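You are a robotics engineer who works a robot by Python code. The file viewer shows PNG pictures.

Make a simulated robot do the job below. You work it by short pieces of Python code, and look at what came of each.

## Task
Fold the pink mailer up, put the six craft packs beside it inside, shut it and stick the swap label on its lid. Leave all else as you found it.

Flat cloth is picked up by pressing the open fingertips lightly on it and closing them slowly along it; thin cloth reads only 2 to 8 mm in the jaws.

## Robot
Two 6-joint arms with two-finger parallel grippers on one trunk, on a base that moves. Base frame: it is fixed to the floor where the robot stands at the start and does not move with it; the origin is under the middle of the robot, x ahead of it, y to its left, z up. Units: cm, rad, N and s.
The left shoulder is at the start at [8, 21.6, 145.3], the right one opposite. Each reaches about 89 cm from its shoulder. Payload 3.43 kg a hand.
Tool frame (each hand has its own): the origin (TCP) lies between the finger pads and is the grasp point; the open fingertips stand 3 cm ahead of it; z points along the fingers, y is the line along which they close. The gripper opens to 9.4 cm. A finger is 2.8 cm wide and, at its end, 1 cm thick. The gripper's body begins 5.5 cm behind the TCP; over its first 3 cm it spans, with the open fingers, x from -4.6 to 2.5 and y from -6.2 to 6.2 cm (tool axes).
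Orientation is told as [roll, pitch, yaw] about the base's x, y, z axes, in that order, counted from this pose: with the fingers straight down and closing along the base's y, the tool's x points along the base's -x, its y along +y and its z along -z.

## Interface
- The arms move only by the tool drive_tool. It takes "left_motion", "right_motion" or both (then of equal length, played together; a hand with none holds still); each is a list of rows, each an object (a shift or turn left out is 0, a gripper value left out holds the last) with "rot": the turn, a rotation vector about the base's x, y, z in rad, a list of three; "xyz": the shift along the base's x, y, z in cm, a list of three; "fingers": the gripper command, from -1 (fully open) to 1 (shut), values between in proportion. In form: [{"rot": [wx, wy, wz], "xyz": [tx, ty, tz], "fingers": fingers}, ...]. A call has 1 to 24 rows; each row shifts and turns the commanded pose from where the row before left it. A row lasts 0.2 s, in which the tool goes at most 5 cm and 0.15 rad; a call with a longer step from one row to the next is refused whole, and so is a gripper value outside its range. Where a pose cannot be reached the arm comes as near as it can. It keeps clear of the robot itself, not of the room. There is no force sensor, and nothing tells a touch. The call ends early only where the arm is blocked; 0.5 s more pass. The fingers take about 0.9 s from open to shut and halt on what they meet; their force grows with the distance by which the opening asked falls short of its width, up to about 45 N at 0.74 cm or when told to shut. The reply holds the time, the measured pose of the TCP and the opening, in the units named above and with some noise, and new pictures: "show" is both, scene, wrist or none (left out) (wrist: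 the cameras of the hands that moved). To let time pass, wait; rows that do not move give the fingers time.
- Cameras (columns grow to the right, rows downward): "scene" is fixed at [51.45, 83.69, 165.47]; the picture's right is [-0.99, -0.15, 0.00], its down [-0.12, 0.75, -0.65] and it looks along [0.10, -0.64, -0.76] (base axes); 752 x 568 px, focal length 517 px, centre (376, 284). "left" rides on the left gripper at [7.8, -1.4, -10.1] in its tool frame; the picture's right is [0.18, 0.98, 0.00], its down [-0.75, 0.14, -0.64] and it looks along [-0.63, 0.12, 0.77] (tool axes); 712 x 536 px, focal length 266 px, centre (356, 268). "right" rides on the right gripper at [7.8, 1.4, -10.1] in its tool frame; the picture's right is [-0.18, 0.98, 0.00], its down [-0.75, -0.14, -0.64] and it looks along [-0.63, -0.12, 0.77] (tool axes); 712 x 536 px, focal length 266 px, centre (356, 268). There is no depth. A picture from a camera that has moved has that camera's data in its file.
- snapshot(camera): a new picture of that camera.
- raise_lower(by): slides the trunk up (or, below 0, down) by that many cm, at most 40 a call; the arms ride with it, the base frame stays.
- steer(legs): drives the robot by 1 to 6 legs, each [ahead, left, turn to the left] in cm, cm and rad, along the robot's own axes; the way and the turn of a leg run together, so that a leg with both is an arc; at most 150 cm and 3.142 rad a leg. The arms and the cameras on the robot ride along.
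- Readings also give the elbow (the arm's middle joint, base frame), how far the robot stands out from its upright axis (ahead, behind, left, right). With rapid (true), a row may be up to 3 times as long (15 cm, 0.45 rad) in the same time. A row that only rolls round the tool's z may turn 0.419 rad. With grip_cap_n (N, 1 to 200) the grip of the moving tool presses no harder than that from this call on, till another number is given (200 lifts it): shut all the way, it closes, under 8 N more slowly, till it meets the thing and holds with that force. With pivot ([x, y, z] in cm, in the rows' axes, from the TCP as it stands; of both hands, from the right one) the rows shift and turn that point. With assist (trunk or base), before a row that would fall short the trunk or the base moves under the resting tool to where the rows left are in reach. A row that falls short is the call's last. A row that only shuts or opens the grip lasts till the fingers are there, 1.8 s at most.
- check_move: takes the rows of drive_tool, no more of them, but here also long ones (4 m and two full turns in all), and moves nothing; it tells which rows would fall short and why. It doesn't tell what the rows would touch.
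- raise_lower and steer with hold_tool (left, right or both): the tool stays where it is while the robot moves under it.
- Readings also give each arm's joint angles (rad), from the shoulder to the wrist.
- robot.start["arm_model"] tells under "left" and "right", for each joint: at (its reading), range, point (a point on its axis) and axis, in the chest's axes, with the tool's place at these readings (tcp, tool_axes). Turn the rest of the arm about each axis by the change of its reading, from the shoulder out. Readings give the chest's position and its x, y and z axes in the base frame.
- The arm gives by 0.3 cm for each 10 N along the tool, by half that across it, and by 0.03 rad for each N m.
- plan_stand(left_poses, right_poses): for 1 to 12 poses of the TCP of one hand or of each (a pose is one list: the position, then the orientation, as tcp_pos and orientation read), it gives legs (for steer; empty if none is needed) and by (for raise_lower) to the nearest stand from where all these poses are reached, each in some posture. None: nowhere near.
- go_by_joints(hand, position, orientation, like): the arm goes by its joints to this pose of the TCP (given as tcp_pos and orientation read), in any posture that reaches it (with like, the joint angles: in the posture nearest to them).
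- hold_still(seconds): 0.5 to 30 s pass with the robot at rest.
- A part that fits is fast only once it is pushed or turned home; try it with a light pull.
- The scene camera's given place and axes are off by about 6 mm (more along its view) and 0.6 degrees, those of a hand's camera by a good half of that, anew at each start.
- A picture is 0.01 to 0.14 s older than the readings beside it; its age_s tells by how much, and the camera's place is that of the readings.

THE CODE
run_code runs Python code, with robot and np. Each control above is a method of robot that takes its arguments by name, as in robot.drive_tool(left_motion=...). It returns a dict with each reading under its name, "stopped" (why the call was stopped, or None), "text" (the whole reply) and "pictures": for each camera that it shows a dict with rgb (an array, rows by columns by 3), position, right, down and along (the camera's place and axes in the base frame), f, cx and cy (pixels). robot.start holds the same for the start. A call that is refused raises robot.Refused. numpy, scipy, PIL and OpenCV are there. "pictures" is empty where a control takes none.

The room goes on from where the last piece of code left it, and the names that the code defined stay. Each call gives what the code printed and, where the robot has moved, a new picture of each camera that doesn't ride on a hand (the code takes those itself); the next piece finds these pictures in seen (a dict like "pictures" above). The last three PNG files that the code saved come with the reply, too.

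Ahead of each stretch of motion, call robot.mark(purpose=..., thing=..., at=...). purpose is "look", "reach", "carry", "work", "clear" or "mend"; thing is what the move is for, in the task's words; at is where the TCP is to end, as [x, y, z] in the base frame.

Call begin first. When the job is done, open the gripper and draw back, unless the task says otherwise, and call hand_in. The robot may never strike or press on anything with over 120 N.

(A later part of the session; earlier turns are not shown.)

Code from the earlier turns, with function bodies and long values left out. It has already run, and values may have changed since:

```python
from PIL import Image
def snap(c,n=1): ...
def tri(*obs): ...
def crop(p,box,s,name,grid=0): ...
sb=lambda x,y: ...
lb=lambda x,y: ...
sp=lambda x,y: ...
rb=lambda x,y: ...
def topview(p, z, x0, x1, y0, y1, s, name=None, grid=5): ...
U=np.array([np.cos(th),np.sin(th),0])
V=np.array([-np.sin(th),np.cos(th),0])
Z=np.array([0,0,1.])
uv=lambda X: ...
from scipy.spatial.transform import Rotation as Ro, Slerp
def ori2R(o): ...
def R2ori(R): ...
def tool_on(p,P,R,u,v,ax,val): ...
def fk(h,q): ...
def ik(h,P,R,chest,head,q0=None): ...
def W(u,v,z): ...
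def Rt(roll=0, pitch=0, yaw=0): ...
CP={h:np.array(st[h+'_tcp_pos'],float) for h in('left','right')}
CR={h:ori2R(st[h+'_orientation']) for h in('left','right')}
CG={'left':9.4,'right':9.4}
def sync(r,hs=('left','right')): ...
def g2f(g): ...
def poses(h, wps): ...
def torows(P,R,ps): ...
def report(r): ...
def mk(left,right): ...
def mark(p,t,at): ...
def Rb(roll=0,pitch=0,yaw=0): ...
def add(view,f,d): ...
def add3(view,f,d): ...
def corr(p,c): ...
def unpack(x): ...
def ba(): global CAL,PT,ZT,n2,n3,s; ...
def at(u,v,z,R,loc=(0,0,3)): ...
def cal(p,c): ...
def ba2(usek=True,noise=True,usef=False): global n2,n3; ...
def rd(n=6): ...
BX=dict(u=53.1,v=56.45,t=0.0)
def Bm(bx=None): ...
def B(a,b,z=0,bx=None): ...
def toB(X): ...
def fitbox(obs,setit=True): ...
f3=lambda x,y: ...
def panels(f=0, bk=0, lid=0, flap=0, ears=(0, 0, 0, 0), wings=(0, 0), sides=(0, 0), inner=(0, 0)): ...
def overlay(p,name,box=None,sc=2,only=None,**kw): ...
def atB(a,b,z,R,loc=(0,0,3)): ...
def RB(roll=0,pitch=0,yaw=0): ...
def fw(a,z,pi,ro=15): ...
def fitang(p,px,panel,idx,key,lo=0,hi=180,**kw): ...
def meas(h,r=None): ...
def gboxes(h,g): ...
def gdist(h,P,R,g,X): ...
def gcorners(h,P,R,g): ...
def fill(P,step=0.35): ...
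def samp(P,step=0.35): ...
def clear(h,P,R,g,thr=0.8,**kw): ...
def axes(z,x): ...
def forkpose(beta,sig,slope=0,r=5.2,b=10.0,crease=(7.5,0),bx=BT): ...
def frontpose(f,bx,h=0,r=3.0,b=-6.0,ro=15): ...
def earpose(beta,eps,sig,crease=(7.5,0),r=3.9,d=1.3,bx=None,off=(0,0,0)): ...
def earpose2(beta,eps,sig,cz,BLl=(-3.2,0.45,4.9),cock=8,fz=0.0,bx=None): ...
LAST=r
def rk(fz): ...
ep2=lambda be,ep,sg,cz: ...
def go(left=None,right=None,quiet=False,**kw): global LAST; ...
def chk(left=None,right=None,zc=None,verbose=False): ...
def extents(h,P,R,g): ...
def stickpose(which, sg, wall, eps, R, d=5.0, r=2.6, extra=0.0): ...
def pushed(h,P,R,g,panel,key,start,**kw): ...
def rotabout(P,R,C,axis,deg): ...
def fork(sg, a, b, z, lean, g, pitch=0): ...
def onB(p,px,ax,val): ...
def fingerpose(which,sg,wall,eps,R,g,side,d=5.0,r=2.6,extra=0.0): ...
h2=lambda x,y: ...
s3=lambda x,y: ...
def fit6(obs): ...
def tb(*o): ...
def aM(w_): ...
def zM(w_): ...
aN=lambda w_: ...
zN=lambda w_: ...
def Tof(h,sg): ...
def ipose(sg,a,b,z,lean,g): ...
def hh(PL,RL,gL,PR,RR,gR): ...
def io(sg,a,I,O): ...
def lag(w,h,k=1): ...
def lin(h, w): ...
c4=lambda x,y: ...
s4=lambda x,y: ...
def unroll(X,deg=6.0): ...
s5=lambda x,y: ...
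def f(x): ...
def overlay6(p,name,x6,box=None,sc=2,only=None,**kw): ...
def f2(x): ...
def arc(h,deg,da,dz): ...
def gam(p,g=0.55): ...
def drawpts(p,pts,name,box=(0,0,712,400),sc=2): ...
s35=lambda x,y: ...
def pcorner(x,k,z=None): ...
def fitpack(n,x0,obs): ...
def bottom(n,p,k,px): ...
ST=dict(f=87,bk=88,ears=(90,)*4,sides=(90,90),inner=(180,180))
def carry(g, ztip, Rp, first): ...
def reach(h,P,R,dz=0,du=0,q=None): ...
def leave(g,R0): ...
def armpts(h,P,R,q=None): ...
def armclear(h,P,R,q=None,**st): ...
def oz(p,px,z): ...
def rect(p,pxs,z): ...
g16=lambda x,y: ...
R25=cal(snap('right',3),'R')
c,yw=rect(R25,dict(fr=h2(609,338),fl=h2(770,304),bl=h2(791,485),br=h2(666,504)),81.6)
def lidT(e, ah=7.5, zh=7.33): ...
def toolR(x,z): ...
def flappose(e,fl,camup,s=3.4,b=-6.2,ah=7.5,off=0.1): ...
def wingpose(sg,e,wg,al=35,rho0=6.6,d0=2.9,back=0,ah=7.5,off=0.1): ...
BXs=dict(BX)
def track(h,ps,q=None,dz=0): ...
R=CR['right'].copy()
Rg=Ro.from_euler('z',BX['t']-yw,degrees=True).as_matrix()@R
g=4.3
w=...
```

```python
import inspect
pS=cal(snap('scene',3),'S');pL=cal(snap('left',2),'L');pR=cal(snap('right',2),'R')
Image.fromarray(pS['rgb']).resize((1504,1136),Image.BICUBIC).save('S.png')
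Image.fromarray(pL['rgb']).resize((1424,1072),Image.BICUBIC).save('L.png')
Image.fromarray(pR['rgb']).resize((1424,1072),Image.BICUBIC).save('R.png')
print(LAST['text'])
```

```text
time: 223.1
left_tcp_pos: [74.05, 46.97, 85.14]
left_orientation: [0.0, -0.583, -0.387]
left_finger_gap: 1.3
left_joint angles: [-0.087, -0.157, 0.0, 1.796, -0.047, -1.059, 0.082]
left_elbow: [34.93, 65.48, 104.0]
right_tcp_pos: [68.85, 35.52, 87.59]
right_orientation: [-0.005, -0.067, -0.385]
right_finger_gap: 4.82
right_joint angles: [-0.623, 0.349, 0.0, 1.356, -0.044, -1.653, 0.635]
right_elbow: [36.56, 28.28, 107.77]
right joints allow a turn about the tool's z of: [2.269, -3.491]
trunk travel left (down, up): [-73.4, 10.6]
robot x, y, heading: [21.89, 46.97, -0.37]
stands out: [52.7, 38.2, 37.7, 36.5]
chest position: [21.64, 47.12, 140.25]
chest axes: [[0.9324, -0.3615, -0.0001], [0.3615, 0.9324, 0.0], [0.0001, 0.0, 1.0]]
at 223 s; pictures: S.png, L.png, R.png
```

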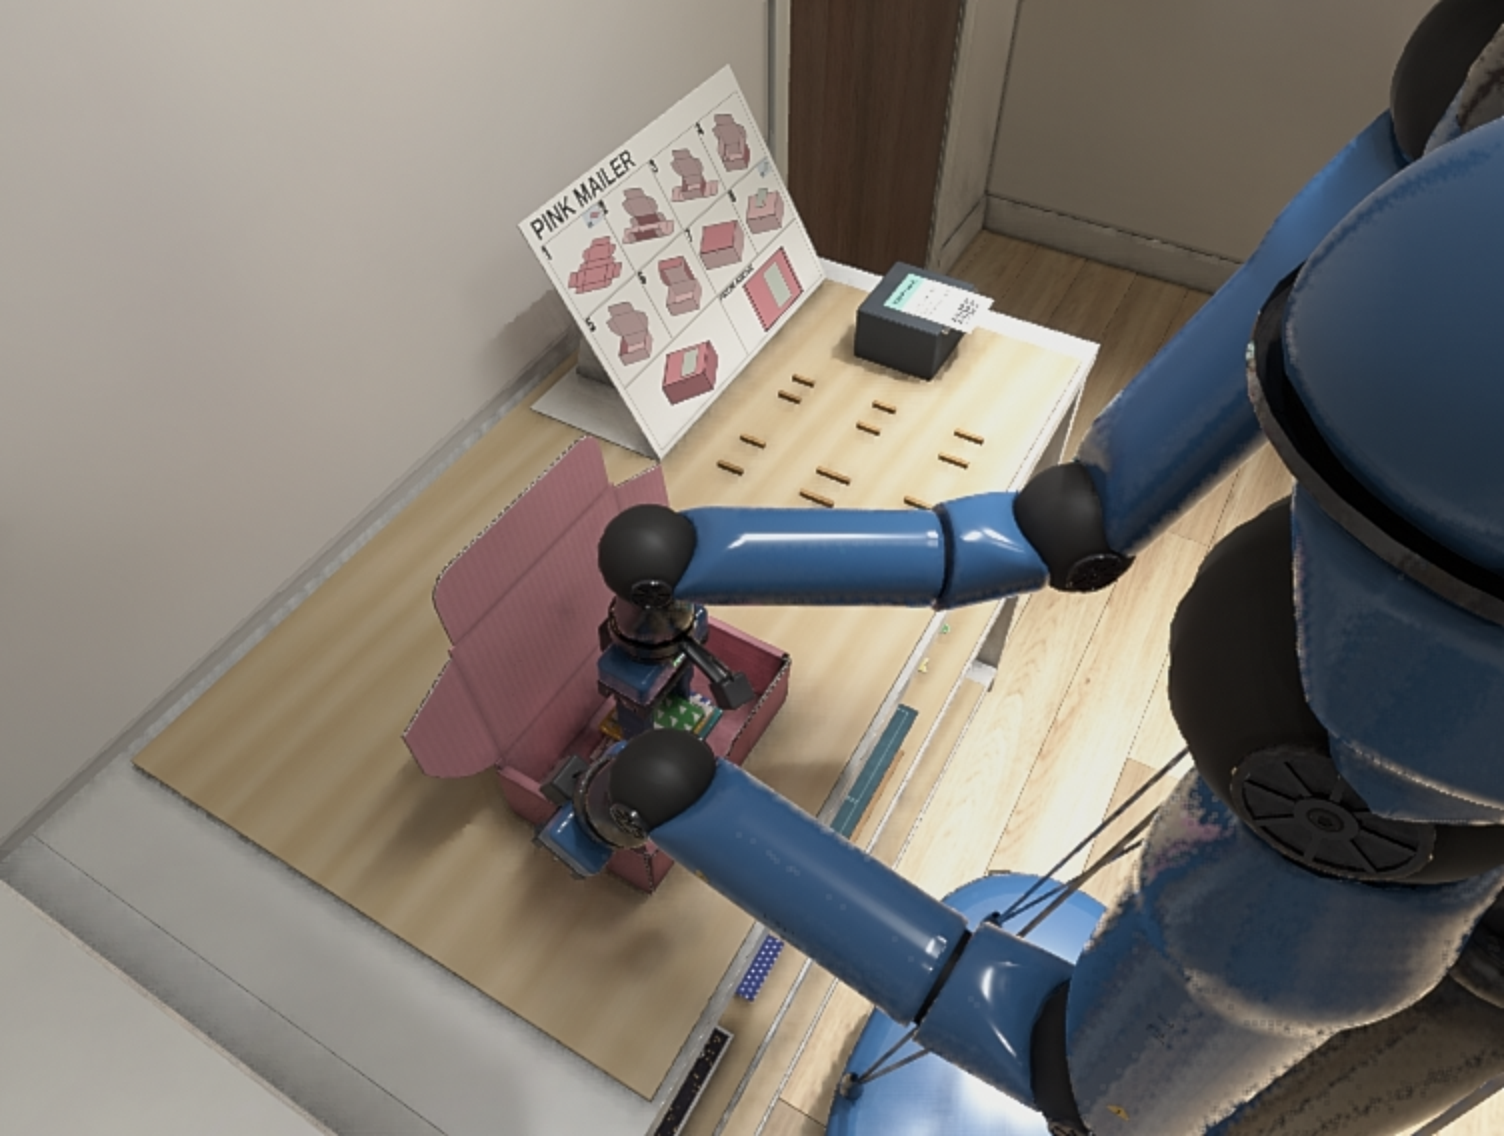

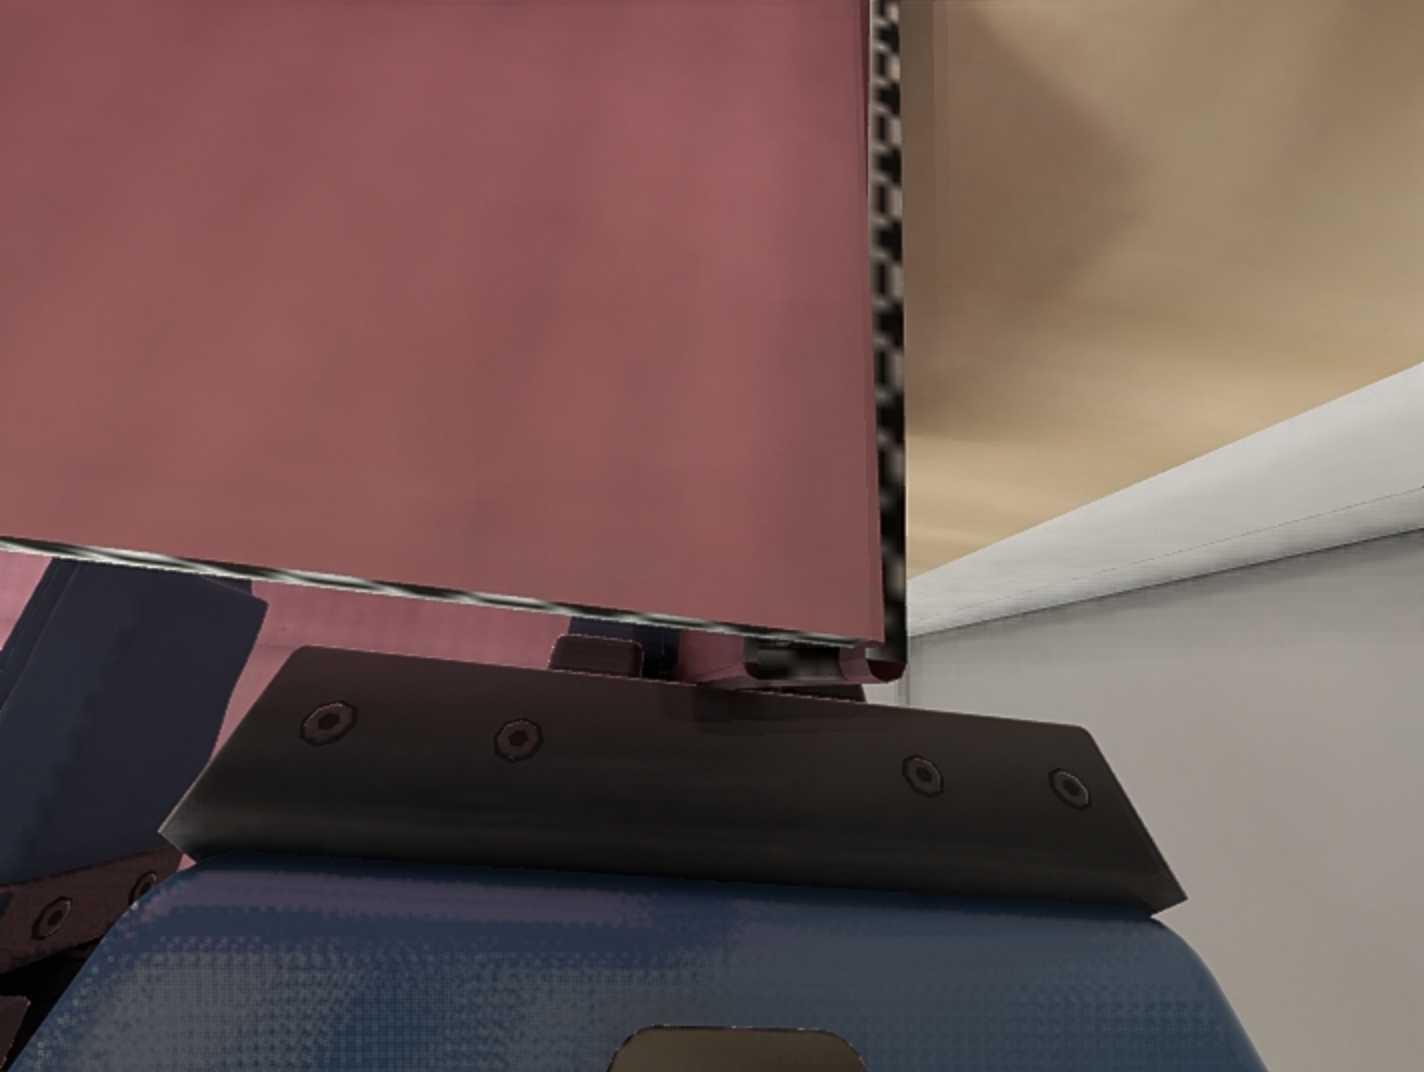

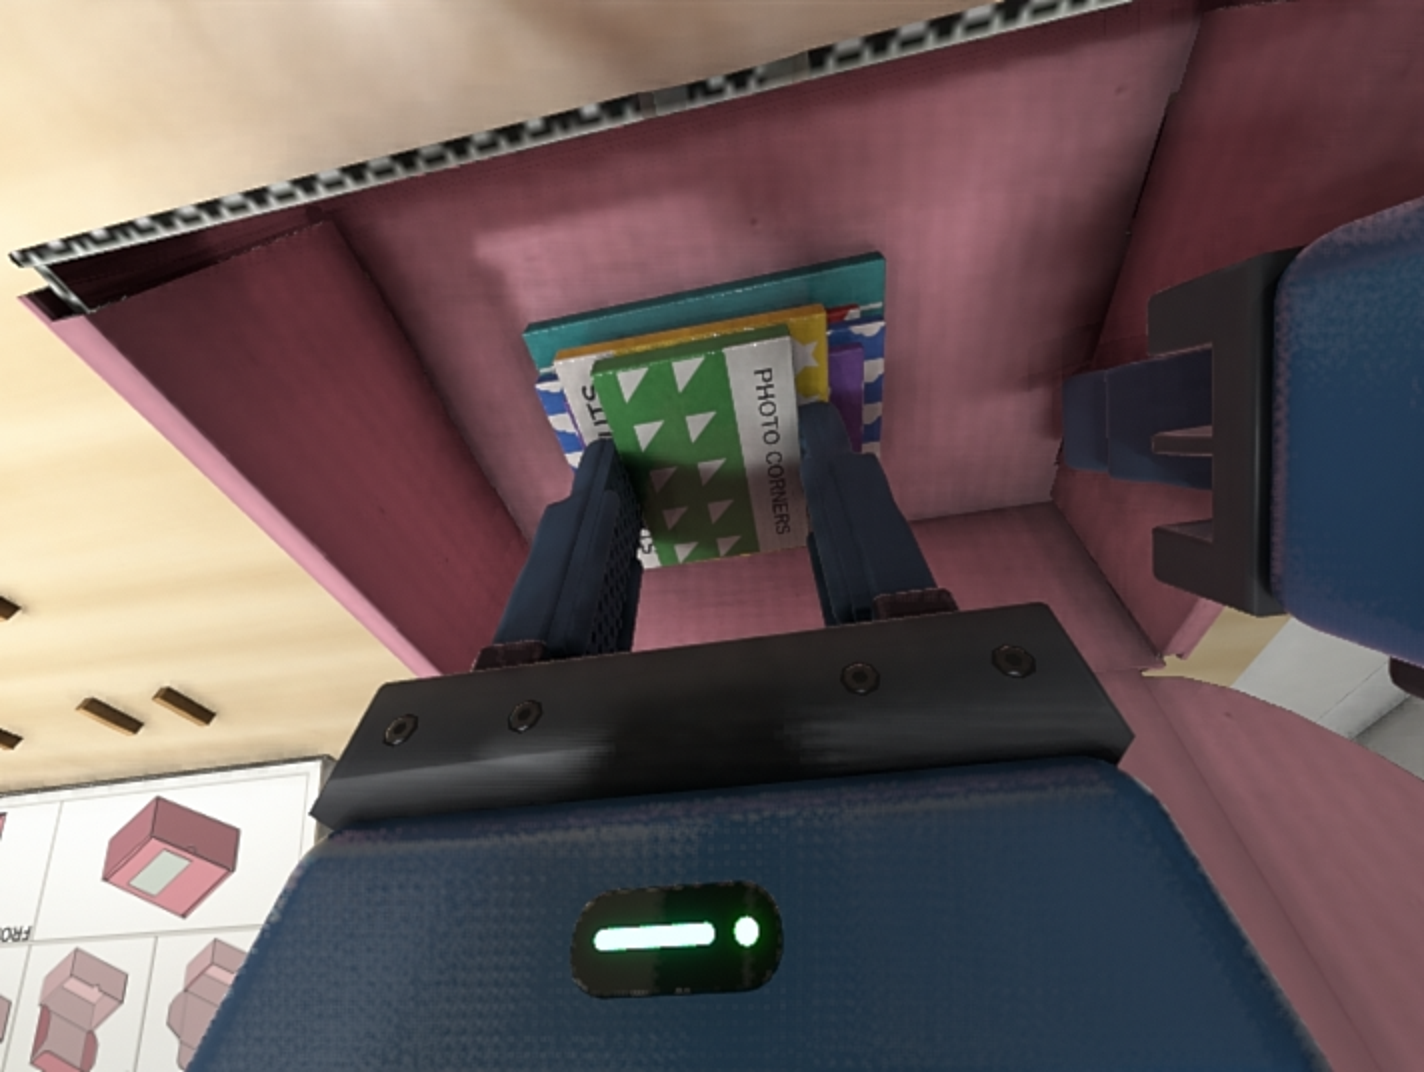

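```python
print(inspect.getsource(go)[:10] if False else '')
w=[(None,None,6.0,1)]
w2=[(atB(0.2,-2.3,7.0,Rg),Rg,6.0,2),(atB(-1.0,-6.5,10.5,Rg),Rg,6.0,2),(atB(-2.5,-15.5,12.0,Rg),Rg,6.0,2)]
for P,R,g,n in w2: print(clear('right',P,R,g,0.8,**ST),hh(CP['left'],CR['left'],1.3,P,R,g))
if chk(right=w+w2):
    mark('clear','green craft pack',w2[-1][0])
    go(right=w,quiet=True)
    print(LAST['right_finger_gap'])
    go(right=w2)
pR=cal(snap('right',2),'R');Image.fromarray(pR['rgb']).resize((1424,1072),Image.BICUBIC).save('R.png')
pS=cal(snap('scene',3),'S');crop(pS,(180,180,500,460),4,'S.png') if False else Image.fromarray(pS['rgb']).crop((180,180,500,460)).resize((1280,1120),Image.BICUBIC).save('S.png')
```

```text
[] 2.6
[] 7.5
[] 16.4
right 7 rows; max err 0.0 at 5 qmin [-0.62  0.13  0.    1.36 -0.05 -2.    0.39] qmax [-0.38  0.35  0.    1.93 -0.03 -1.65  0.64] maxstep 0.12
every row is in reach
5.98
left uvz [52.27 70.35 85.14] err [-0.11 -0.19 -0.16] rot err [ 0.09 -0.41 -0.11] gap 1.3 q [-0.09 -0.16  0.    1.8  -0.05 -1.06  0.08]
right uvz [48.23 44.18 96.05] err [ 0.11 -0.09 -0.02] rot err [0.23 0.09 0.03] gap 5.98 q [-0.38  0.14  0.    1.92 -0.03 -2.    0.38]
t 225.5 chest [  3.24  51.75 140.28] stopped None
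at 225 s; pictures: scene, R.png, S.png
```

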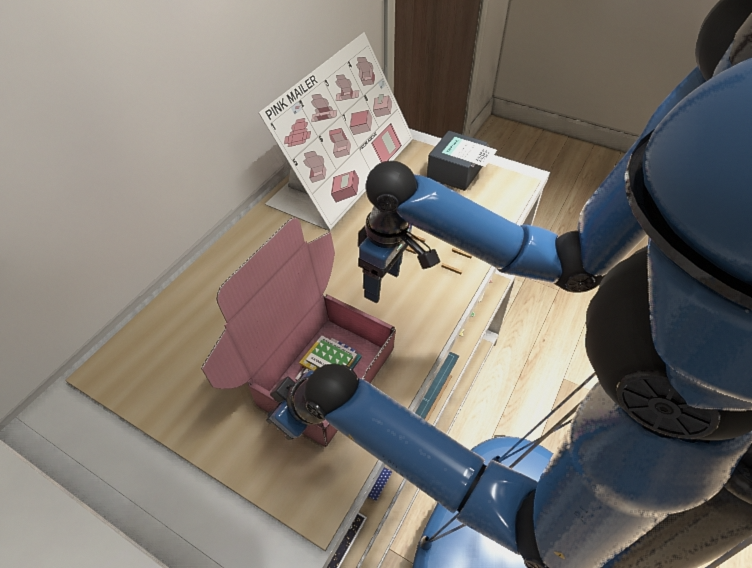

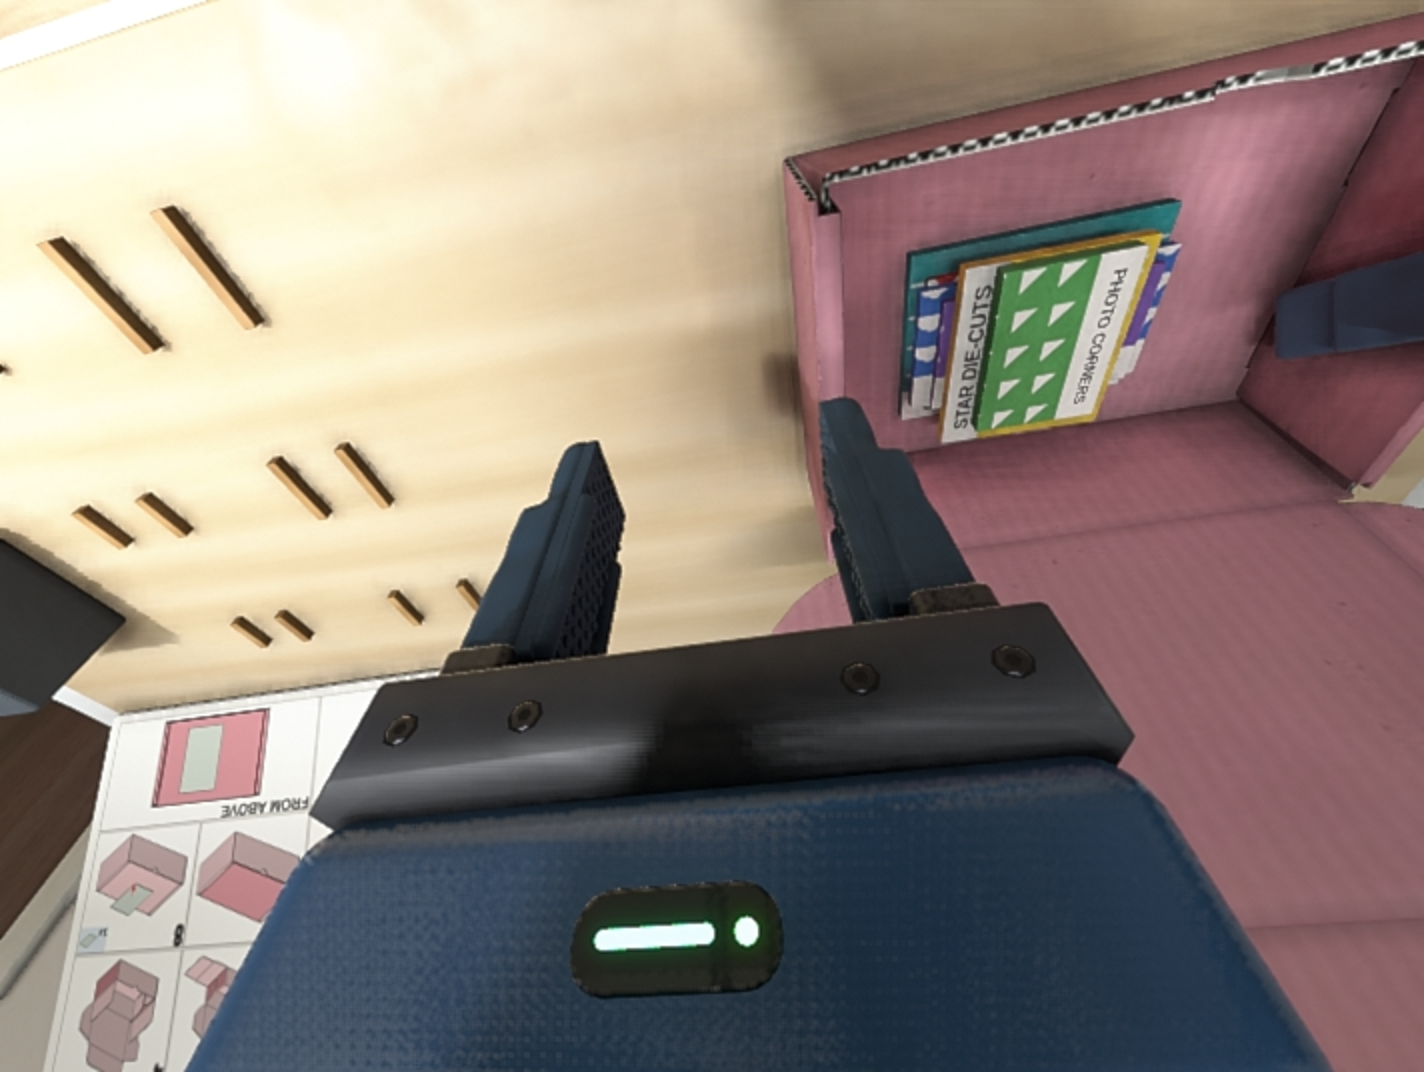

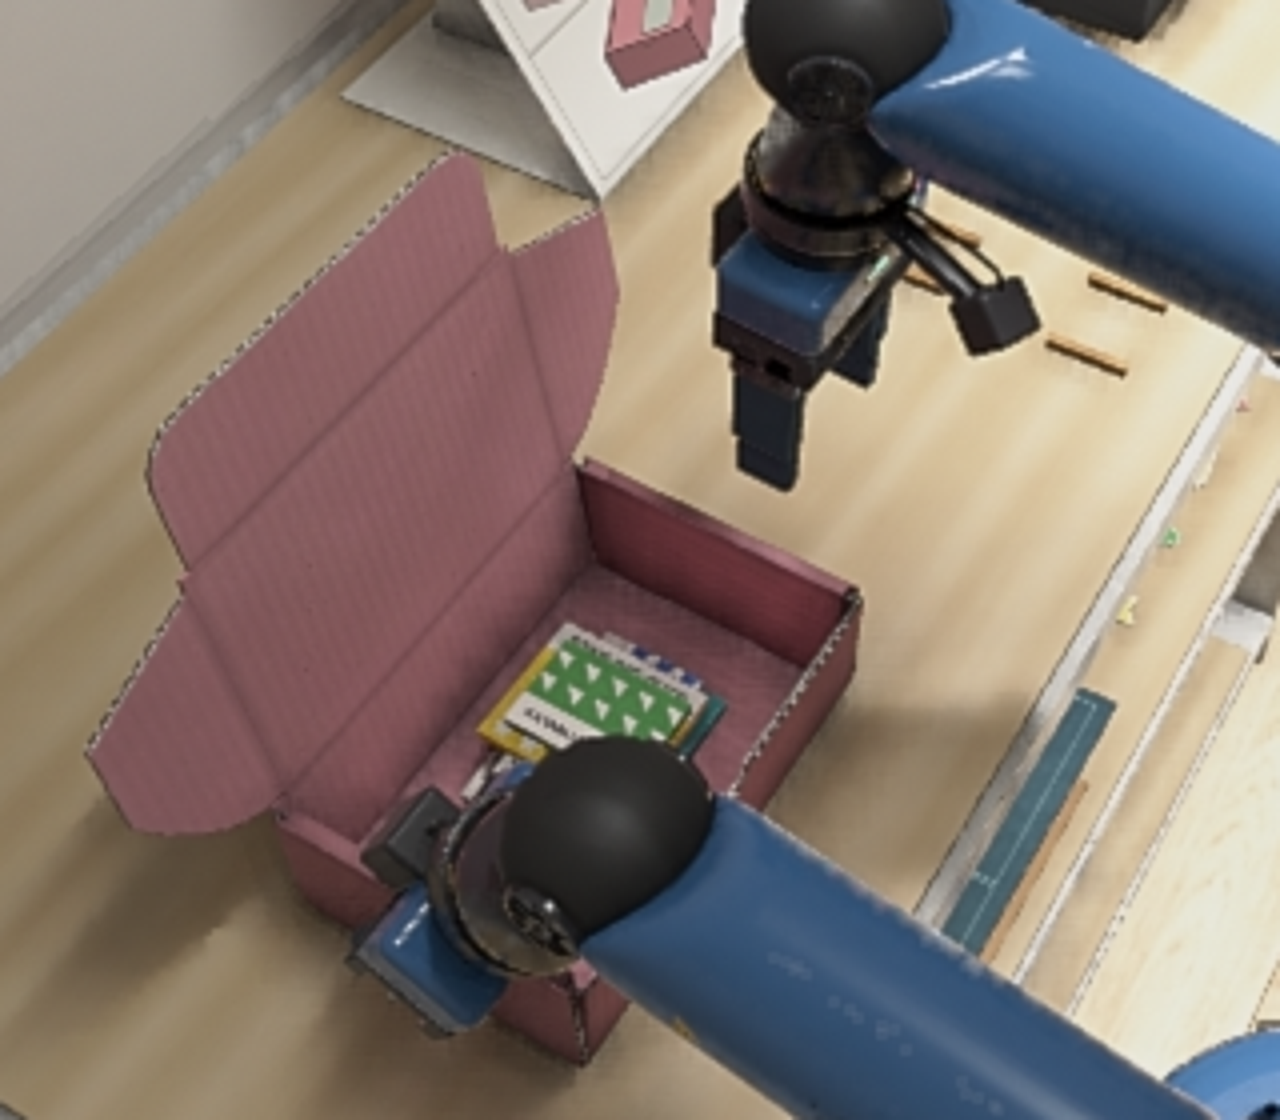

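```python
BX0=dict(BX)
BX.update(u=60,v=57)
for camup in (1,0):
  for s_,b_ in ((3.4,-6.2),(4.0,-6.6),(4.4,-7.0)):
    print('camup',camup,s_,b_)
    for fl in (0,30,60,75,90):
        P,R=flappose(90,fl,camup,s=s_,b=b_)
        st=dict(ST,bk=90,flap=fl)
        print('  ',fl,[c for c in clear('right',P,R,0.66,1.0,**st) if not c.startswith('flap-f')],extents('right',P,R,0.66))
BX.update(BX0)
```

```text
camup 1 3.4 -6.2
   0 [] low 20.5 bbox7, vmax 50.7 f-13
   30 ['wR-bbox 0.8'] low 19.7 bbox7, vmax 50.7 f-13
   60 ['wR-bbox 0.4'] low 18.0 body6, vmax 50.7 f-13
   75 ['wR-bbox 0.6'] low 17.2 body6, vmax 50.8 f-13
   90 ['wR-body 1.0', 'wR-bbox 0.7'] low 16.8 body6, vmax 50.7 f-13
camup 1 4.0 -6.6
   0 [] low 21.1 bbox7, vmax 50.3 f-13
   30 [] low 20.2 bbox7, vmax 50.3 f-13
   60 ['wR-bbox 0.7'] low 18.3 body6, vmax 50.4 f-13
   75 ['wR-bbox 0.8'] low 17.4 body6, vmax 50.4 f-13
   90 ['wR-bbox 0.9'] low 16.8 body6, vmax 50.4 f-13
camup 1 4.4 -7.0
   0 [] low 21.5 bbox7, vmax 49.9 f-13
   30 [] low 20.5 bbox7, vmax 49.9 f-13
   60 [] low 18.5 body6, vmax 50.0 f-13
   75 ['wR-bbox 1.0'] low 17.5 body6, vmax 50.0 f-13
   90 [] low 16.8 body6, vmax 50.0 f-13
camup 0 3.4 -6.2
   0 [] low 15.0 cam9, vmax 50.7 f+10
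   30 [] low 14.2 cam9, vmax 50.7 f+10
   60 [] low 15.4 cam9, vmax 50.7 f+10
   75 [] low 16.8 cam9, vmax 50.8 f+10
   90 ['wR-body 0.9'] low 16.8 body6, vmax 50.7 f-13
camup 0 4.0 -6.6
   0 [] low 15.6 cam9, vmax 50.3 f+10
   30 [] low 14.7 cam9, vmax 50.3 f+10
   60 [] low 15.7 cam9, vmax 50.4 f+10
   75 [] low 16.9 cam9, vmax 50.4 f+10
   90 [] low 16.8 body6, vmax 50.4 f-13
camup 0 4.4 -7.0
   0 [] low 16.0 cam9, vmax 49.9 f+10
   30 [] low 15.0 cam9, vmax 49.9 f+10
   60 [] low 15.9 cam9, vmax 50.0 f+10
   75 [] low 17.0 cam9, vmax 50.0 f+10
   90 [] low 16.8 body6, vmax 50.0 f-13
at 225 s; pictures: none, as the robot has not moved
```

```python
BX.update(u=60,v=57)
def mind(h,P,R,g,keys,**kw):
    o,Rb_=Bm();res=[]
    for k,Pn in panels(**kw).items():
        if k not in keys: continue
        X=o+Pn@Rb_.T
        for n,d in gdist(h,P,R,g,samp(X)).items(): res.append((round(float(d),2),k,n))
    return min(res)
for al,r0,d0 in ((35,6.6,2.9),(40,6.6,2.9),(45,6.6,2.9),(40,6.0,3.0),(45,7.0,2.7)):
    for flr in (45,54,61):
        out=[]
        for e,wg in ((90,0),(90,60),(90,75),(88,93),(55,93),(50,93)):
            P,R=wingpose(1,e,wg,al=al,rho0=r0,d0=d0)
            st=dict(ST,bk=90,lid=90-e,flap=flr,wings=(wg,wg))
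            out.append(mind('left',P,R,0.66,('flap',),**st))
        print(al,r0,d0,flr,min(out))
    for e in (60,55,50,45):
        P,R=wingpose(1,e,93,al=al,rho0=r0,d0=d0);st=dict(ST,bk=90,lid=90-e,flap=45,wings=(93,93))
        print('    e',e,mind('left',P,R,0.66,('front','sL','iL'),**st),extents('left',P,R,0.66))
BX.update(BX0)
```

```text
35 6.6 2.9 45 (0.79, 'flap', 'bbox')
35 6.6 2.9 54 (-0.17, 'flap', 'bbox')
35 6.6 2.9 61 (-0.72, 'flap', 'bbox')
    e 60 (2.86, 'sL', 'f+1') low 7.5 cam9, vmax 72.6 body6
    e 55 (2.28, 'sL', 'f+1') low 5.6 cam9, vmax 72.6 body6
    e 50 (1.69, 'sL', 'f+1') low 3.8 cam9, vmax 72.6 body6
    e 45 (1.08, 'sL', 'f+1') low 2.0 cam9, vmax 72.6 body6
40 6.6 2.9 45 (1.74, 'flap', 'bbox')
40 6.6 2.9 54 (0.75, 'flap', 'bbox')
40 6.6 2.9 61 (0.01, 'flap', 'bbox')
    e 60 (2.81, 'sL', 'f+1') low 6.1 cam9, vmax 72.6 body6
    e 55 (2.24, 'sL', 'f+1') low 4.3 cam9, vmax 72.6 body6
    e 50 (1.67, 'sL', 'f+1') low 2.5 cam9, vmax 72.6 body6
    e 45 (0.83, 'sL', 'body') low 0.8 cam9, vmax 72.6 body6
45 6.6 2.9 45 (2.64, 'flap', 'bbox')
45 6.6 2.9 54 (1.64, 'flap', 'bbox')
45 6.6 2.9 61 (0.88, 'flap', 'bbox')
    e 60 (2.77, 'sL', 'f+1') low 4.8 cam9, vmax 72.5 body6
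    e 55 (2.22, 'sL', 'f+1') low 3.1 cam9, vmax 72.5 body6
    e 50 (1.3, 'sL', 'body') low 1.4 cam9, vmax 72.6 body6
    e 45 (0.24, 'front', 'body') low -0.3 cam9, vmax 72.6 body6
40 6.0 3.0 45 (2.2, 'flap', 'bbox')
40 6.0 3.0 54 (1.21, 'flap', 'bbox')
40 6.0 3.0 61 (0.47, 'flap', 'bbox')
    e 60 (2.24, 'sL', 'f+1') low 5.6 cam9, vmax 72.6 body6
    e 55 (1.69, 'sL', 'f+1') low 3.8 cam9, vmax 72.6 body6
    e 50 (1.15, 'sL', 'f+1') low 2.0 cam9, vmax 72.6 body6
    e 45 (0.23, 'sL', 'body') low 0.3 cam9, vmax 72.6 body6
45 7.0 2.7 45 (2.21, 'flap', 'bbox')
45 7.0 2.7 54 (1.22, 'flap', 'bbox')
45 7.0 2.7 61 (0.45, 'flap', 'bbox')
    e 60 (3.22, 'sL', 'f+1') low 5.3 cam9, vmax 72.5 body6
    e 55 (2.66, 'sL', 'f+1') low 3.5 cam9, vmax 72.6 body6
    e 50 (1.75, 'sL', 'body') low 1.8 cam9, vmax 72.6 body6
    e 45 (0.55, 'sL', 'body') low 0.1 cam9, vmax 72.6 body6
at 225 s; pictures: none, as the robot has not moved
```

```python
for j in robot.start['arm_model']['right']['joints'] if 'joints' in robot.start['arm_model']['right'] else []: print(j['range'],end=' ')
print()
for (u_,v_) in ((60,57),(58,57)):
    BX.update(u=u_,v=v_);print('box',u_,v_)
    W0=dict(al=40,rho0=6.3,d0=3.0)
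    seq=[('pre',flappose(90,0,1,s=4.0,b=-12)),('f0',flappose(90,0,1,s=4.0,b=-6.6)),('f50',flappose(90,50,1,s=4.0,b=-6.6)),('f102',flappose(90,102,1,s=4.0,b=-6.6)),('fout',flappose(90,55,1,s=4.0,b=-12))]
    ws=lambda sg:[('wpre',wingpose(sg,90,0,back=6,**W0))]+[('w%d_%d'%(e,wg),wingpose(sg,e,wg,**W0)) for e,wg in ((90,0),(90,30),(90,60),(88,93),(75,93),(62,93),(52,93))]+[('wout',wingpose(sg,52,93,back=8,**W0))]
    track('right',seq+ws(-1));track('left',ws(1))
BX.update(BX0)
```

```text
box 60 57
   r pre [ 0.15  0.67  0.    0.8   1.56 -1.71  1.46] 0.0 elbow [ 36.  26. 114.] wrist [ 67.  21. 107.]
   r f0 [ 0.06  0.64  0.    0.84  1.57 -1.61  1.48] 0.0 elbow [ 36.  29. 114.] wrist [ 67.  27. 107.]
   r f50 [ 0.06  0.52  0.    1.    1.57 -1.61  0.65] 0.0 elbow [ 32.  29. 111.] wrist [ 64.  27. 106.]
   r f102 [ 0.06  0.52  0.    0.9   1.56 -1.61 -0.36] 0.0 elbow [ 32.  29. 111.] wrist [ 63.  27. 102.]
   r fout [ 0.16  0.54  0.    0.97  1.56 -1.72  0.54] 0.0 elbow [ 33.  27. 111.] wrist [ 64.  21. 105.]
   r wpre [ 0.1   0.63  0.    1.18  0.72 -1.81 -1.47] 0.0 elbow [ 35.  28. 113.] wrist [ 67.  24. 117.]
   r w90_0 [ 0.03  0.62  0.    1.07  0.7  -1.66 -1.51] 0.0 elbow [ 35.  29. 113.] wrist [ 67.  28. 113.]
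   r w90_30 [-0.02  0.33  0.    1.52  0.58 -1.46 -0.96] 0.0 elbow [ 27.  30. 107.] wrist [ 58.  31. 113.]
   r w90_60 [-0.19  0.17  0.    1.75  0.21 -1.26 -0.32] 0.0 elbow [ 21.  32. 105.] wrist [ 51.  38. 113.]
   r w88_93 [-0.44  0.17  0.    1.73 -0.35 -1.25  0.51] 0.0 elbow [ 20.  34. 105.] wrist [ 48.  48. 112.]
   r w75_93 [-0.5   0.04  0.    1.74 -0.55 -0.98  0.69] 0.0 elbow [ 16.  33. 104.] wrist [ 44.  48. 107.]
   r w62_93 [-0.55 -0.05  0.    1.66 -0.92 -0.73  1.06] 0.0 elbow [ 13.  31. 104.] wrist [ 40.  48. 101.]
   r w52_93 [-0.59 -0.07  0.    1.52 -1.38 -0.63  1.52] 0.0 elbow [ 12.  31. 104.] wrist [38. 48. 96.]
   r wout [-0.76 -0.24  0.    1.73 -1.35 -0.81  1.51] 0.0 elbow [  8.  27. 104.] wrist [30. 48. 98.]
   l wpre [ 0.28  0.74  0.    0.98  0.7  -1.88 -1.7 ] 0.0 elbow [ 37.  81. 116.] wrist [ 68.  89. 117.]
   l w90_0 [ 0.21  0.7   0.    0.91  0.69 -1.75 -1.72] 0.0 elbow [ 37.  79. 115.] wrist [ 68.  85. 113.]
   l w90_30 [ 0.21  0.39  0.    1.44  0.66 -1.58 -1.18] 0.0 elbow [ 28.  77. 108.] wrist [ 59.  83. 113.]
   l w90_60 [ 0.09  0.18  0.    1.74  0.4  -1.34 -0.6 ] 0.0 elbow [ 21.  74. 105.] wrist [ 52.  77. 113.]
   l w88_93 [-0.17  0.09  0.    1.83 -0.14 -1.21  0.21] 0.0 elbow [ 18.  72. 105.] wrist [ 49.  67. 112.]
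   l w75_93 [-0.19 -0.06  0.    1.85 -0.23 -0.86  0.3 ] 0.0 elbow [ 13.  73. 104.] wrist [ 44.  67. 107.]
   l w62_93 [-0.21 -0.16  0.    1.77 -0.48 -0.48  0.55] 0.0 elbow [  9.  74. 104.] wrist [ 40.  67. 101.]
   l w52_93 [-0.22 -0.19  0.    1.64 -1.21 -0.25  1.28] 0.0 elbow [  8.  74. 104.] wrist [38. 67. 96.]
   l wout [-0.32 -0.4   0.    1.85 -1.27 -0.34  1.36] 0.0 elbow [  1.  77. 105.] wrist [31. 67. 98.]
box 58 57
   r pre [ 0.16  0.58  0.    0.95  1.56 -1.71  1.53] 0.0 elbow [ 34.  26. 112.] wrist [ 65.  21. 107.]
   r f0 [ 0.06  0.56  0.    0.98  1.57 -1.61  1.54] 0.0 elbow [ 33.  29. 112.] wrist [ 65.  27. 107.]
   r f50 [ 0.06  0.45  0.    1.12  1.57 -1.62  0.7 ] 0.0 elbow [ 30.  29. 109.] wrist [ 62.  27. 106.]
   r f102 [ 0.06  0.44  0.    1.03  1.57 -1.62 -0.31] 0.0 elbow [ 30.  29. 109.] wrist [ 61.  27. 102.]
   r fout [ 0.17  0.46  0.    1.09  1.57 -1.72  0.59] 0.0 elbow [ 30.  27. 110.] wrist [ 62.  21. 105.]
   r wpre [ 0.1   0.57  0.    1.29  0.73 -1.85 -1.44] 0.0 elbow [ 34.  28. 112.] wrist [ 65.  24. 117.]
   r w90_0 [ 0.03  0.55  0.    1.19  0.71 -1.7  -1.48] 0.0 elbow [ 33.  29. 111.] wrist [ 65.  28. 113.]
   r w90_30 [-0.02  0.28  0.    1.6   0.58 -1.48 -0.94] 0.0 elbow [ 25.  30. 106.] wrist [ 56.  31. 113.]
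   r w90_60 [-0.2   0.12  0.    1.82  0.21 -1.27 -0.3 ] 0.0 elbow [ 19.  32. 105.] wrist [ 49.  38. 113.]
   r w88_93 [-0.46  0.13  0.    1.79 -0.36 -1.28  0.52] 0.0 elbow [ 19.  34. 105.] wrist [ 46.  48. 112.]
   r w75_93 [-0.53 -0.01  0.    1.8  -0.57 -1.    0.72] 0.0 elbow [ 14.  32. 104.] wrist [ 42.  48. 107.]
   r w62_93 [-0.59 -0.1   0.    1.7  -0.94 -0.75  1.08] 0.0 elbow [ 11.  30. 104.] wrist [ 38.  48. 101.]
   r w52_93 [-0.62 -0.12  0.    1.57 -1.38 -0.67  1.53] 0.0 elbow [ 11.  30. 104.] wrist [36. 48. 96.]
   r wout [-0.82 -0.28  0.    1.77 -1.37 -0.87  1.53] 0.0 elbow [  7.  26. 104.] wrist [28. 48. 98.]
   l wpre [ 0.29  0.67  0.    1.11  0.71 -1.93 -1.66] 0.0 elbow [ 36.  80. 114.] wrist [ 66.  89. 117.]
   l w90_0 [ 0.22  0.63  0.    1.05  0.7  -1.8  -1.69] 0.0 elbow [ 35.  78. 113.] wrist [ 66.  85. 113.]
   l w90_30 [ 0.22  0.33  0.    1.53  0.66 -1.61 -1.17] 0.0 elbow [ 26.  77. 107.] wrist [ 57.  83. 113.]
   l w90_60 [ 0.09  0.12  0.    1.81  0.4  -1.36 -0.6 ] 0.0 elbow [ 19.  74. 105.] wrist [ 50.  77. 113.]
   l w88_93 [-0.18  0.04  0.    1.9  -0.15 -1.22  0.21] 0.0 elbow [ 16.  72. 104.] wrist [ 47.  67. 112.]
   l w75_93 [-0.2  -0.12  0.    1.91 -0.25 -0.86  0.31] 0.0 elbow [ 11.  73. 104.] wrist [ 42.  67. 107.]
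   l w62_93 [-0.23 -0.21  0.    1.82 -0.51 -0.48  0.58] 0.0 elbow [  7.  74. 104.] wrist [ 38.  67. 101.]
   l w52_93 [-0.24 -0.24  0.    1.68 -1.25 -0.27  1.33] 0.0 elbow [  6.  75. 104.] wrist [36. 67. 96.]
   l wout [-0.35 -0.45  0.    1.88 -1.34 -0.37  1.44] 0.0 elbow [ -0.  78. 106.] wrist [29. 67. 98.]
at 225 s; pictures: none, as the robot has not moved
```

```python
def chk2(left=None,right=None):
    kw={}
    for h,ps in (('left',left),('right',right)):
        if ps: kw[h+'_motion']=torows(CP[h],CR[h],[(P,R,0.66) for P,R in ps])
    print(robot.check_move(**kw)['text'][:900])
for (u_,v_) in ((58,57),(60,57),(62,57),(62,55)):
    BX.update(u=u_,v=v_);print('box',u_,v_)
    W0=dict(al=40,rho0=6.3,d0=3.0)
    ws=lambda sg:[wingpose(sg,90,0,back=6,**W0)]+[wingpose(sg,e,wg,**W0) for e,wg in ((90,0),(90,30),(90,60),(88,93),(75,93),(62,93),(52,93))]+[wingpose(sg,52,93,back=4,**W0),wingpose(sg,52,93,back=8,**W0)]
    chk2(left=ws(1),right=ws(-1))
BX.update(BX0)
```

```text
box 58 57
every row is in reach
box 60 57
every row is in reach
box 62 57
every row is in reach
box 62 55
every row is in reach
at 225 s; pictures: scene
```

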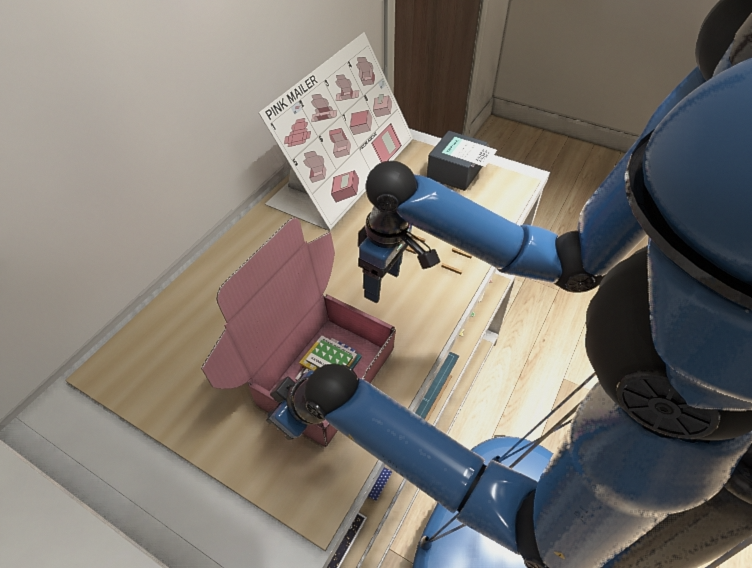

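```python
from scipy.spatial.transform import Slerp
from scipy.interpolate import CubicSpline
def flow(h,pts,R1,g1,n,P0=None,R0=None,g0=None,rs=(0,1),gs=(0,1),ease=0.5):
    # smooth path through pts (last is the goal); rotation between fractions rs, opening between fractions gs
    P0=CP[h] if P0 is None else P0;R0=CR[h] if R0 is None else R0;g0=CG[h] if g0 is None else g0
    X=np.array([P0]+list(pts));d=np.r_[0,np.cumsum(np.linalg.norm(np.diff(X,axis=0),axis=1))];d/=d[-1]
    cs=CubicSpline(d,X,bc_type='natural');rv=Ro.from_matrix(R1@R0.T).as_rotvec();out=[]
    for i in range(1,n+1):
        t=i/n;s=(1-ease)*t+ease*(3*t*t-2*t**3)
        fr=np.clip((t-rs[0])/(rs[1]-rs[0]),0,1);fg=np.clip((t-gs[0])/(gs[1]-gs[0]),0,1)
        out.append((cs(s),Ro.from_rotvec(rv*fr).as_matrix()@R0,g0+(g1-g0)*fg,1))
    return out
BX.update(BX0)
dP=(60-BX['u'])*U+(57-BX['v'])*V
wl=flow('left',[CP['left']+dP],CR['left'],CG['left'],12,ease=1.0)
BX.update(u=60,v=57)
Pp,Rp_=flappose(88.5,0,1,s=4.2,b=-13.0,ah=7.75)
wr=flow('right',[W(54,38.5,104.5),Pp],Rp_,3.6,15)
for i,(P,R,g,n) in enumerate(wr):
    t=min(1,(i+1)/12);s=3*t*t-2*t**3;BX.update(u=BX0['u']+(60-BX0['u'])*s,v=BX0['v']+(57-BX0['v'])*s)
    print(i,uv(P).round(1),clear('right',P,R,g,2.5,**ST),uv(P-20.5*R[:,2]).round(0))
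BX.update(u=60,v=57)
print(clear('right',Pp,Rp_,3.6,3,**ST))
ok=chk(left=wl,right=wr)
```

```text
0 [48.5 43.6 96.9] [] [ 49.  42. 117.]
1 [49.  42.8 98. ] [] [ 51.  39. 118.]
2 [49.7 41.9 99.2] [] [ 53.  37. 119.]
3 [ 50.4  40.9 100.6] [] [ 54.  34. 119.]
4 [ 51.4  39.9 102. ] [] [ 56.  31. 120.]
5 [ 52.5  39.1 103.3] [] [ 58.  28. 120.]
6 [ 53.9  38.5 104.4] [] [ 60.  26. 119.]
7 [ 55.5  38.3 105.3] [] [ 61.  24. 119.]
8 [ 57.3  38.3 105.9] [] [ 63.  22. 117.]
9 [ 59.2  38.6 106.4] [] [ 64.  21. 116.]
10 [ 61.1  39.1 106.7] [] [ 66.  21. 114.]
11 [ 62.9  39.6 106.9] [] [ 66.  20. 113.]
12 [ 64.5  40.1 107. ] [] [ 67.  20. 111.]
13 [ 65.9  40.5 107.1] [] [ 67.  20. 109.]
14 [ 67.   40.9 107.1] [] [ 67.  20. 107.]
[]
left 15 rows; max err 0.0 at 6 qmin [-0.13 -0.15  0.    1.52 -0.07 -1.07  0.08] qmax [-0.08  0.1   0.    1.79 -0.04 -1.05  0.14] maxstep 0.03
right 15 rows; max err 5.33 at 5 qmin [-0.31  0.15  0.    0.81  0.09 -2.01  0.45] qmax [ 0.18  0.66  0.    1.92  1.56 -1.73  1.44] maxstep 0.15
right hand would fall short: row 1, 2, 3, 4, 5, 6, 7, 8, 9, 10 (row 1: joint 5 at its end (1 is at the shoulder); short by 0.9 cm and 0.087 rad; another posture of the arm reaches the last pose; with assist the robot looks for a place from which the rows are in reach)
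at 225 s; pictures: scene
```

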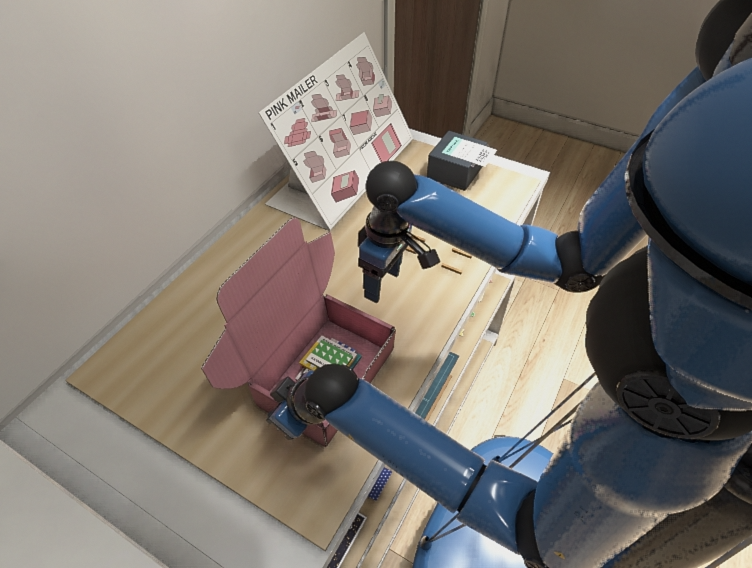

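```python
def jflow(h,P1,R1,g1,n=None,P0=None,R0=None,g0=None,q0=None,q1=None,bump=None,gs=(0,1),ease=0.0):
    # straight in joint space, told as tool poses; bump: offset added at mid-way
    global QEND
    P0=CP[h] if P0 is None else P0;R0=CR[h] if R0 is None else R0;g0=CG[h] if g0 is None else g0
    ch=np.array(LAST['chest position'],float);hd=LAST['robot x, y, heading'][2];Rc=Ro.from_euler('z',hd).as_matrix()
    q0,e0=ik(h,P0,R0,ch,hd,LAST[h+'_joint angles'] if q0 is None else q0);q1,e1=ik(h,P1,R1,ch,hd,q0 if q1 is None else q1);QEND=q1
    if max(e0,e1)>0.3: print('ik err',e0,e1)
    def pose(t):
        s=(1-ease)*t+ease*(3*t*t-2*t**3);p,r,_=fk(h,q0+(q1-q0)*s);P=ch+Rc@p
        if bump is not None: P=P+np.array(bump)*np.sin(np.pi*s)
        return P,Rc@r
    m=n or 2
    while True:
        ps=[(P0,R0)]+[pose(i/m) for i in range(1,m)]+[(P1,R1)]
        if all(np.linalg.norm(a[0]-b[0])<4.6 and Ro.from_matrix(a[1]@b[1].T).magnitude()<0.146 for a,b in zip(ps,ps[1:])): break
        m+=1
    return [(P,R,g0+(g1-g0)*np.clip(((i+1)/m-gs[0])/(gs[1]-gs[0]),0,1),1) for i,(P,R) in enumerate(ps[1:])]
BX.update(u=60,v=57)
wr=jflow('right',Pp,Rp_,3.6,bump=-2.5*V-0.5*Z,q1=[0.15,0.67,0,0.8,1.56,-1.71,1.46])
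for i,(P,R,g,n) in enumerate(wr):
    t=min(1,(i+1)/12);s=3*t*t-2*t**3;BX.update(u=BX0['u']+(60-BX0['u'])*s,v=BX0['v']+(57-BX0['v'])*s)
    print(i,uv(P).round(1),clear('right',P,R,g,3.5,**ST),uv(P-20.5*R[:,2]).round(0))
BX.update(u=60,v=57)
ok=chk(left=wl,right=wr)
```

```text
0 [49.  44.6 95.2] [] [ 49.  43. 116.]
1 [49.8 44.9 94.6] ['sR-f+1 3.4'] [ 50.  42. 115.]
2 [50.7 45.2 94.1] ['sR-f+1 3.1', 'iR-f+1 3.2'] [ 52.  41. 114.]
3 [51.5 45.4 93.8] ['sR-f+1 3.0', 'iR-f+1 3.0'] [ 54.  39. 113.]
4 [52.4 45.6 93.8] ['sR-f+1 3.2', 'sR-f-1 3.5', 'iR-f+1 3.1'] [ 55.  38. 113.]
5 [53.3 45.7 93.9] ['eFR-f-1 3.5', 'wR-bbox 3.5', 'sR-f-1 3.0', 'iR-f+1 3.5', 'iR-f-1 3.4'] [ 57.  36. 112.]
6 [54.3 45.8 94.3] ['eFR-f-1 3.1', 'wR-bbox 3.4', 'sR-f-1 2.6', 'iR-f-1 3.1'] [ 58.  35. 111.]
7 [55.3 45.9 94.9] ['eFR-f-1 3.2', 'wR-bbox 3.5', 'sR-f-1 2.6', 'iR-f-1 3.0'] [ 60.  33. 111.]
8 [56.3 45.9 95.6] ['wR-body 3.4', 'sR-f-1 3.0', 'iR-f-1 3.4'] [ 61.  32. 110.]
9 [57.5 45.8 96.6] ['wR-body 2.9'] [ 62.  30. 110.]
10 [58.7 45.6 97.8] ['wR-body 2.3', 'wR-bbox 3.3'] [ 63.  29. 109.]
11 [60.  45.3 99. ] ['wR-f+1 3.0', 'wR-body 1.6', 'wR-bbox 2.8'] [ 64.  28. 109.]
12 [ 61.3  44.8 100.5] ['lid-f+1 3.0', 'wR-f+1 2.2', 'wR-body 2.0', 'wR-bbox 2.7'] [ 65.  26. 108.]
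13 [ 62.7  44.1 102. ] ['lid-f+1 2.3', 'flap-f+1 2.6', 'wR-f+1 1.4', 'wR-body 2.9', 'wR-bbox 3.0'] [ 65.  25. 108.]
14 [ 64.2  43.3 103.7] ['lid-f+1 1.1', 'flap-f+1 1.2', 'wR-f+1 1.1'] [ 66.  23. 108.]
15 [ 65.6  42.2 105.4] ['lid-f+1 1.7', 'flap-f+1 1.3', 'wR-f+1 2.0'] [ 66.  22. 107.]
16 [ 67.   40.9 107.1] ['flap-f+1 3.0'] [ 67.  20. 107.]
left 17 rows; max err 0.0 at 6 qmin [-0.13 -0.15  0.    1.52 -0.07 -1.07  0.08] qmax [-0.08  0.1   0.    1.79 -0.04 -1.05  0.14] maxstep 0.03
right 17 rows; max err 0.0 at 14 qmin [-0.34  0.16  0.    0.81  0.06 -1.98  0.44] qmax [ 0.17  0.66  0.    1.86  1.56 -1.73  1.44] maxstep 0.1
every row is in reach
at 225 s; pictures: scene
```

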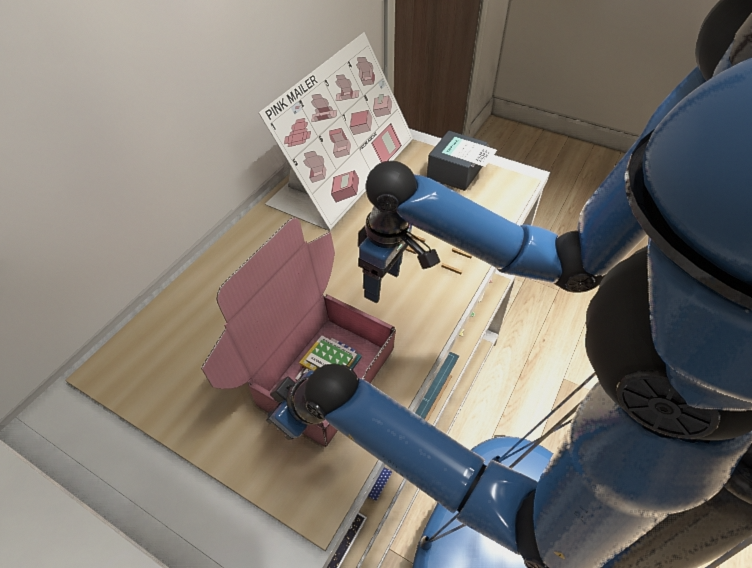

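```python
wr0=jflow('right',Pp,Rp_,3.6,q1=[0.15,0.67,0,0.8,1.56,-1.71,1.46]);m=len(wr0)
wr=[]
for i,(P,R,g,n) in enumerate(wr0):
    s=(i+1)/m
    wr.append((P+(-3.8*V)*np.sin(np.pi*s**1.6)+(2.2*Z)*np.sin(np.pi*s**1.8),R,g,1))
mn=9
for i,(P,R,g,n) in enumerate(wr):
    t=min(1,(i+1)/12);s=3*t*t-2*t**3;BX.update(u=BX0['u']+(60-BX0['u'])*s,v=BX0['v']+(57-BX0['v'])*s)
    print(i,uv(P).round(1),clear('right',P,R,g,3.2,**ST))
BX.update(u=60,v=57)
ok=chk(left=wl,right=wr)
```

```text
0 [49.  44.9 95.4] []
1 [49.8 45.4 94.9] []
2 [50.7 45.7 94.7] []
3 [51.5 45.9 94.7] []
4 [52.4 45.9 94.9] []
5 [53.3 45.8 95.4] []
6 [54.3 45.6 96.1] []
7 [55.3 45.3 97. ] []
8 [56.3 44.9 98. ] []
9 [57.5 44.5 99.2] []
10 [ 58.7  44.  100.4] []
11 [ 60.   43.6 101.6] []
12 [ 61.3  43.1 102.9] ['wR-f+1 3.0']
13 [ 62.7  42.6 104.1] ['lid-f+1 2.6', 'flap-f+1 2.7', 'wR-f+1 2.5']
14 [ 64.2  42.1 105.1] ['lid-f+1 1.9', 'flap-f+1 1.8', 'wR-f+1 2.1']
15 [ 65.6  41.6 106.2] ['lid-f+1 2.7', 'flap-f+1 2.0', 'wR-f+1 2.9']
16 [ 67.   40.9 107.1] ['flap-f+1 3.0']
left 17 rows; max err 0.0 at 6 qmin [-0.13 -0.15  0.    1.52 -0.07 -1.07  0.08] qmax [-0.08  0.1   0.    1.79 -0.04 -1.05  0.14] maxstep 0.03
right 17 rows; max err 0.0 at 15 qmin [-0.35  0.16  0.    0.81  0.06 -1.98  0.44] qmax [ 0.17  0.66  0.    1.86  1.56 -1.73  1.44] maxstep 0.1
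every row is in reach
at 225 s; pictures: scene
```

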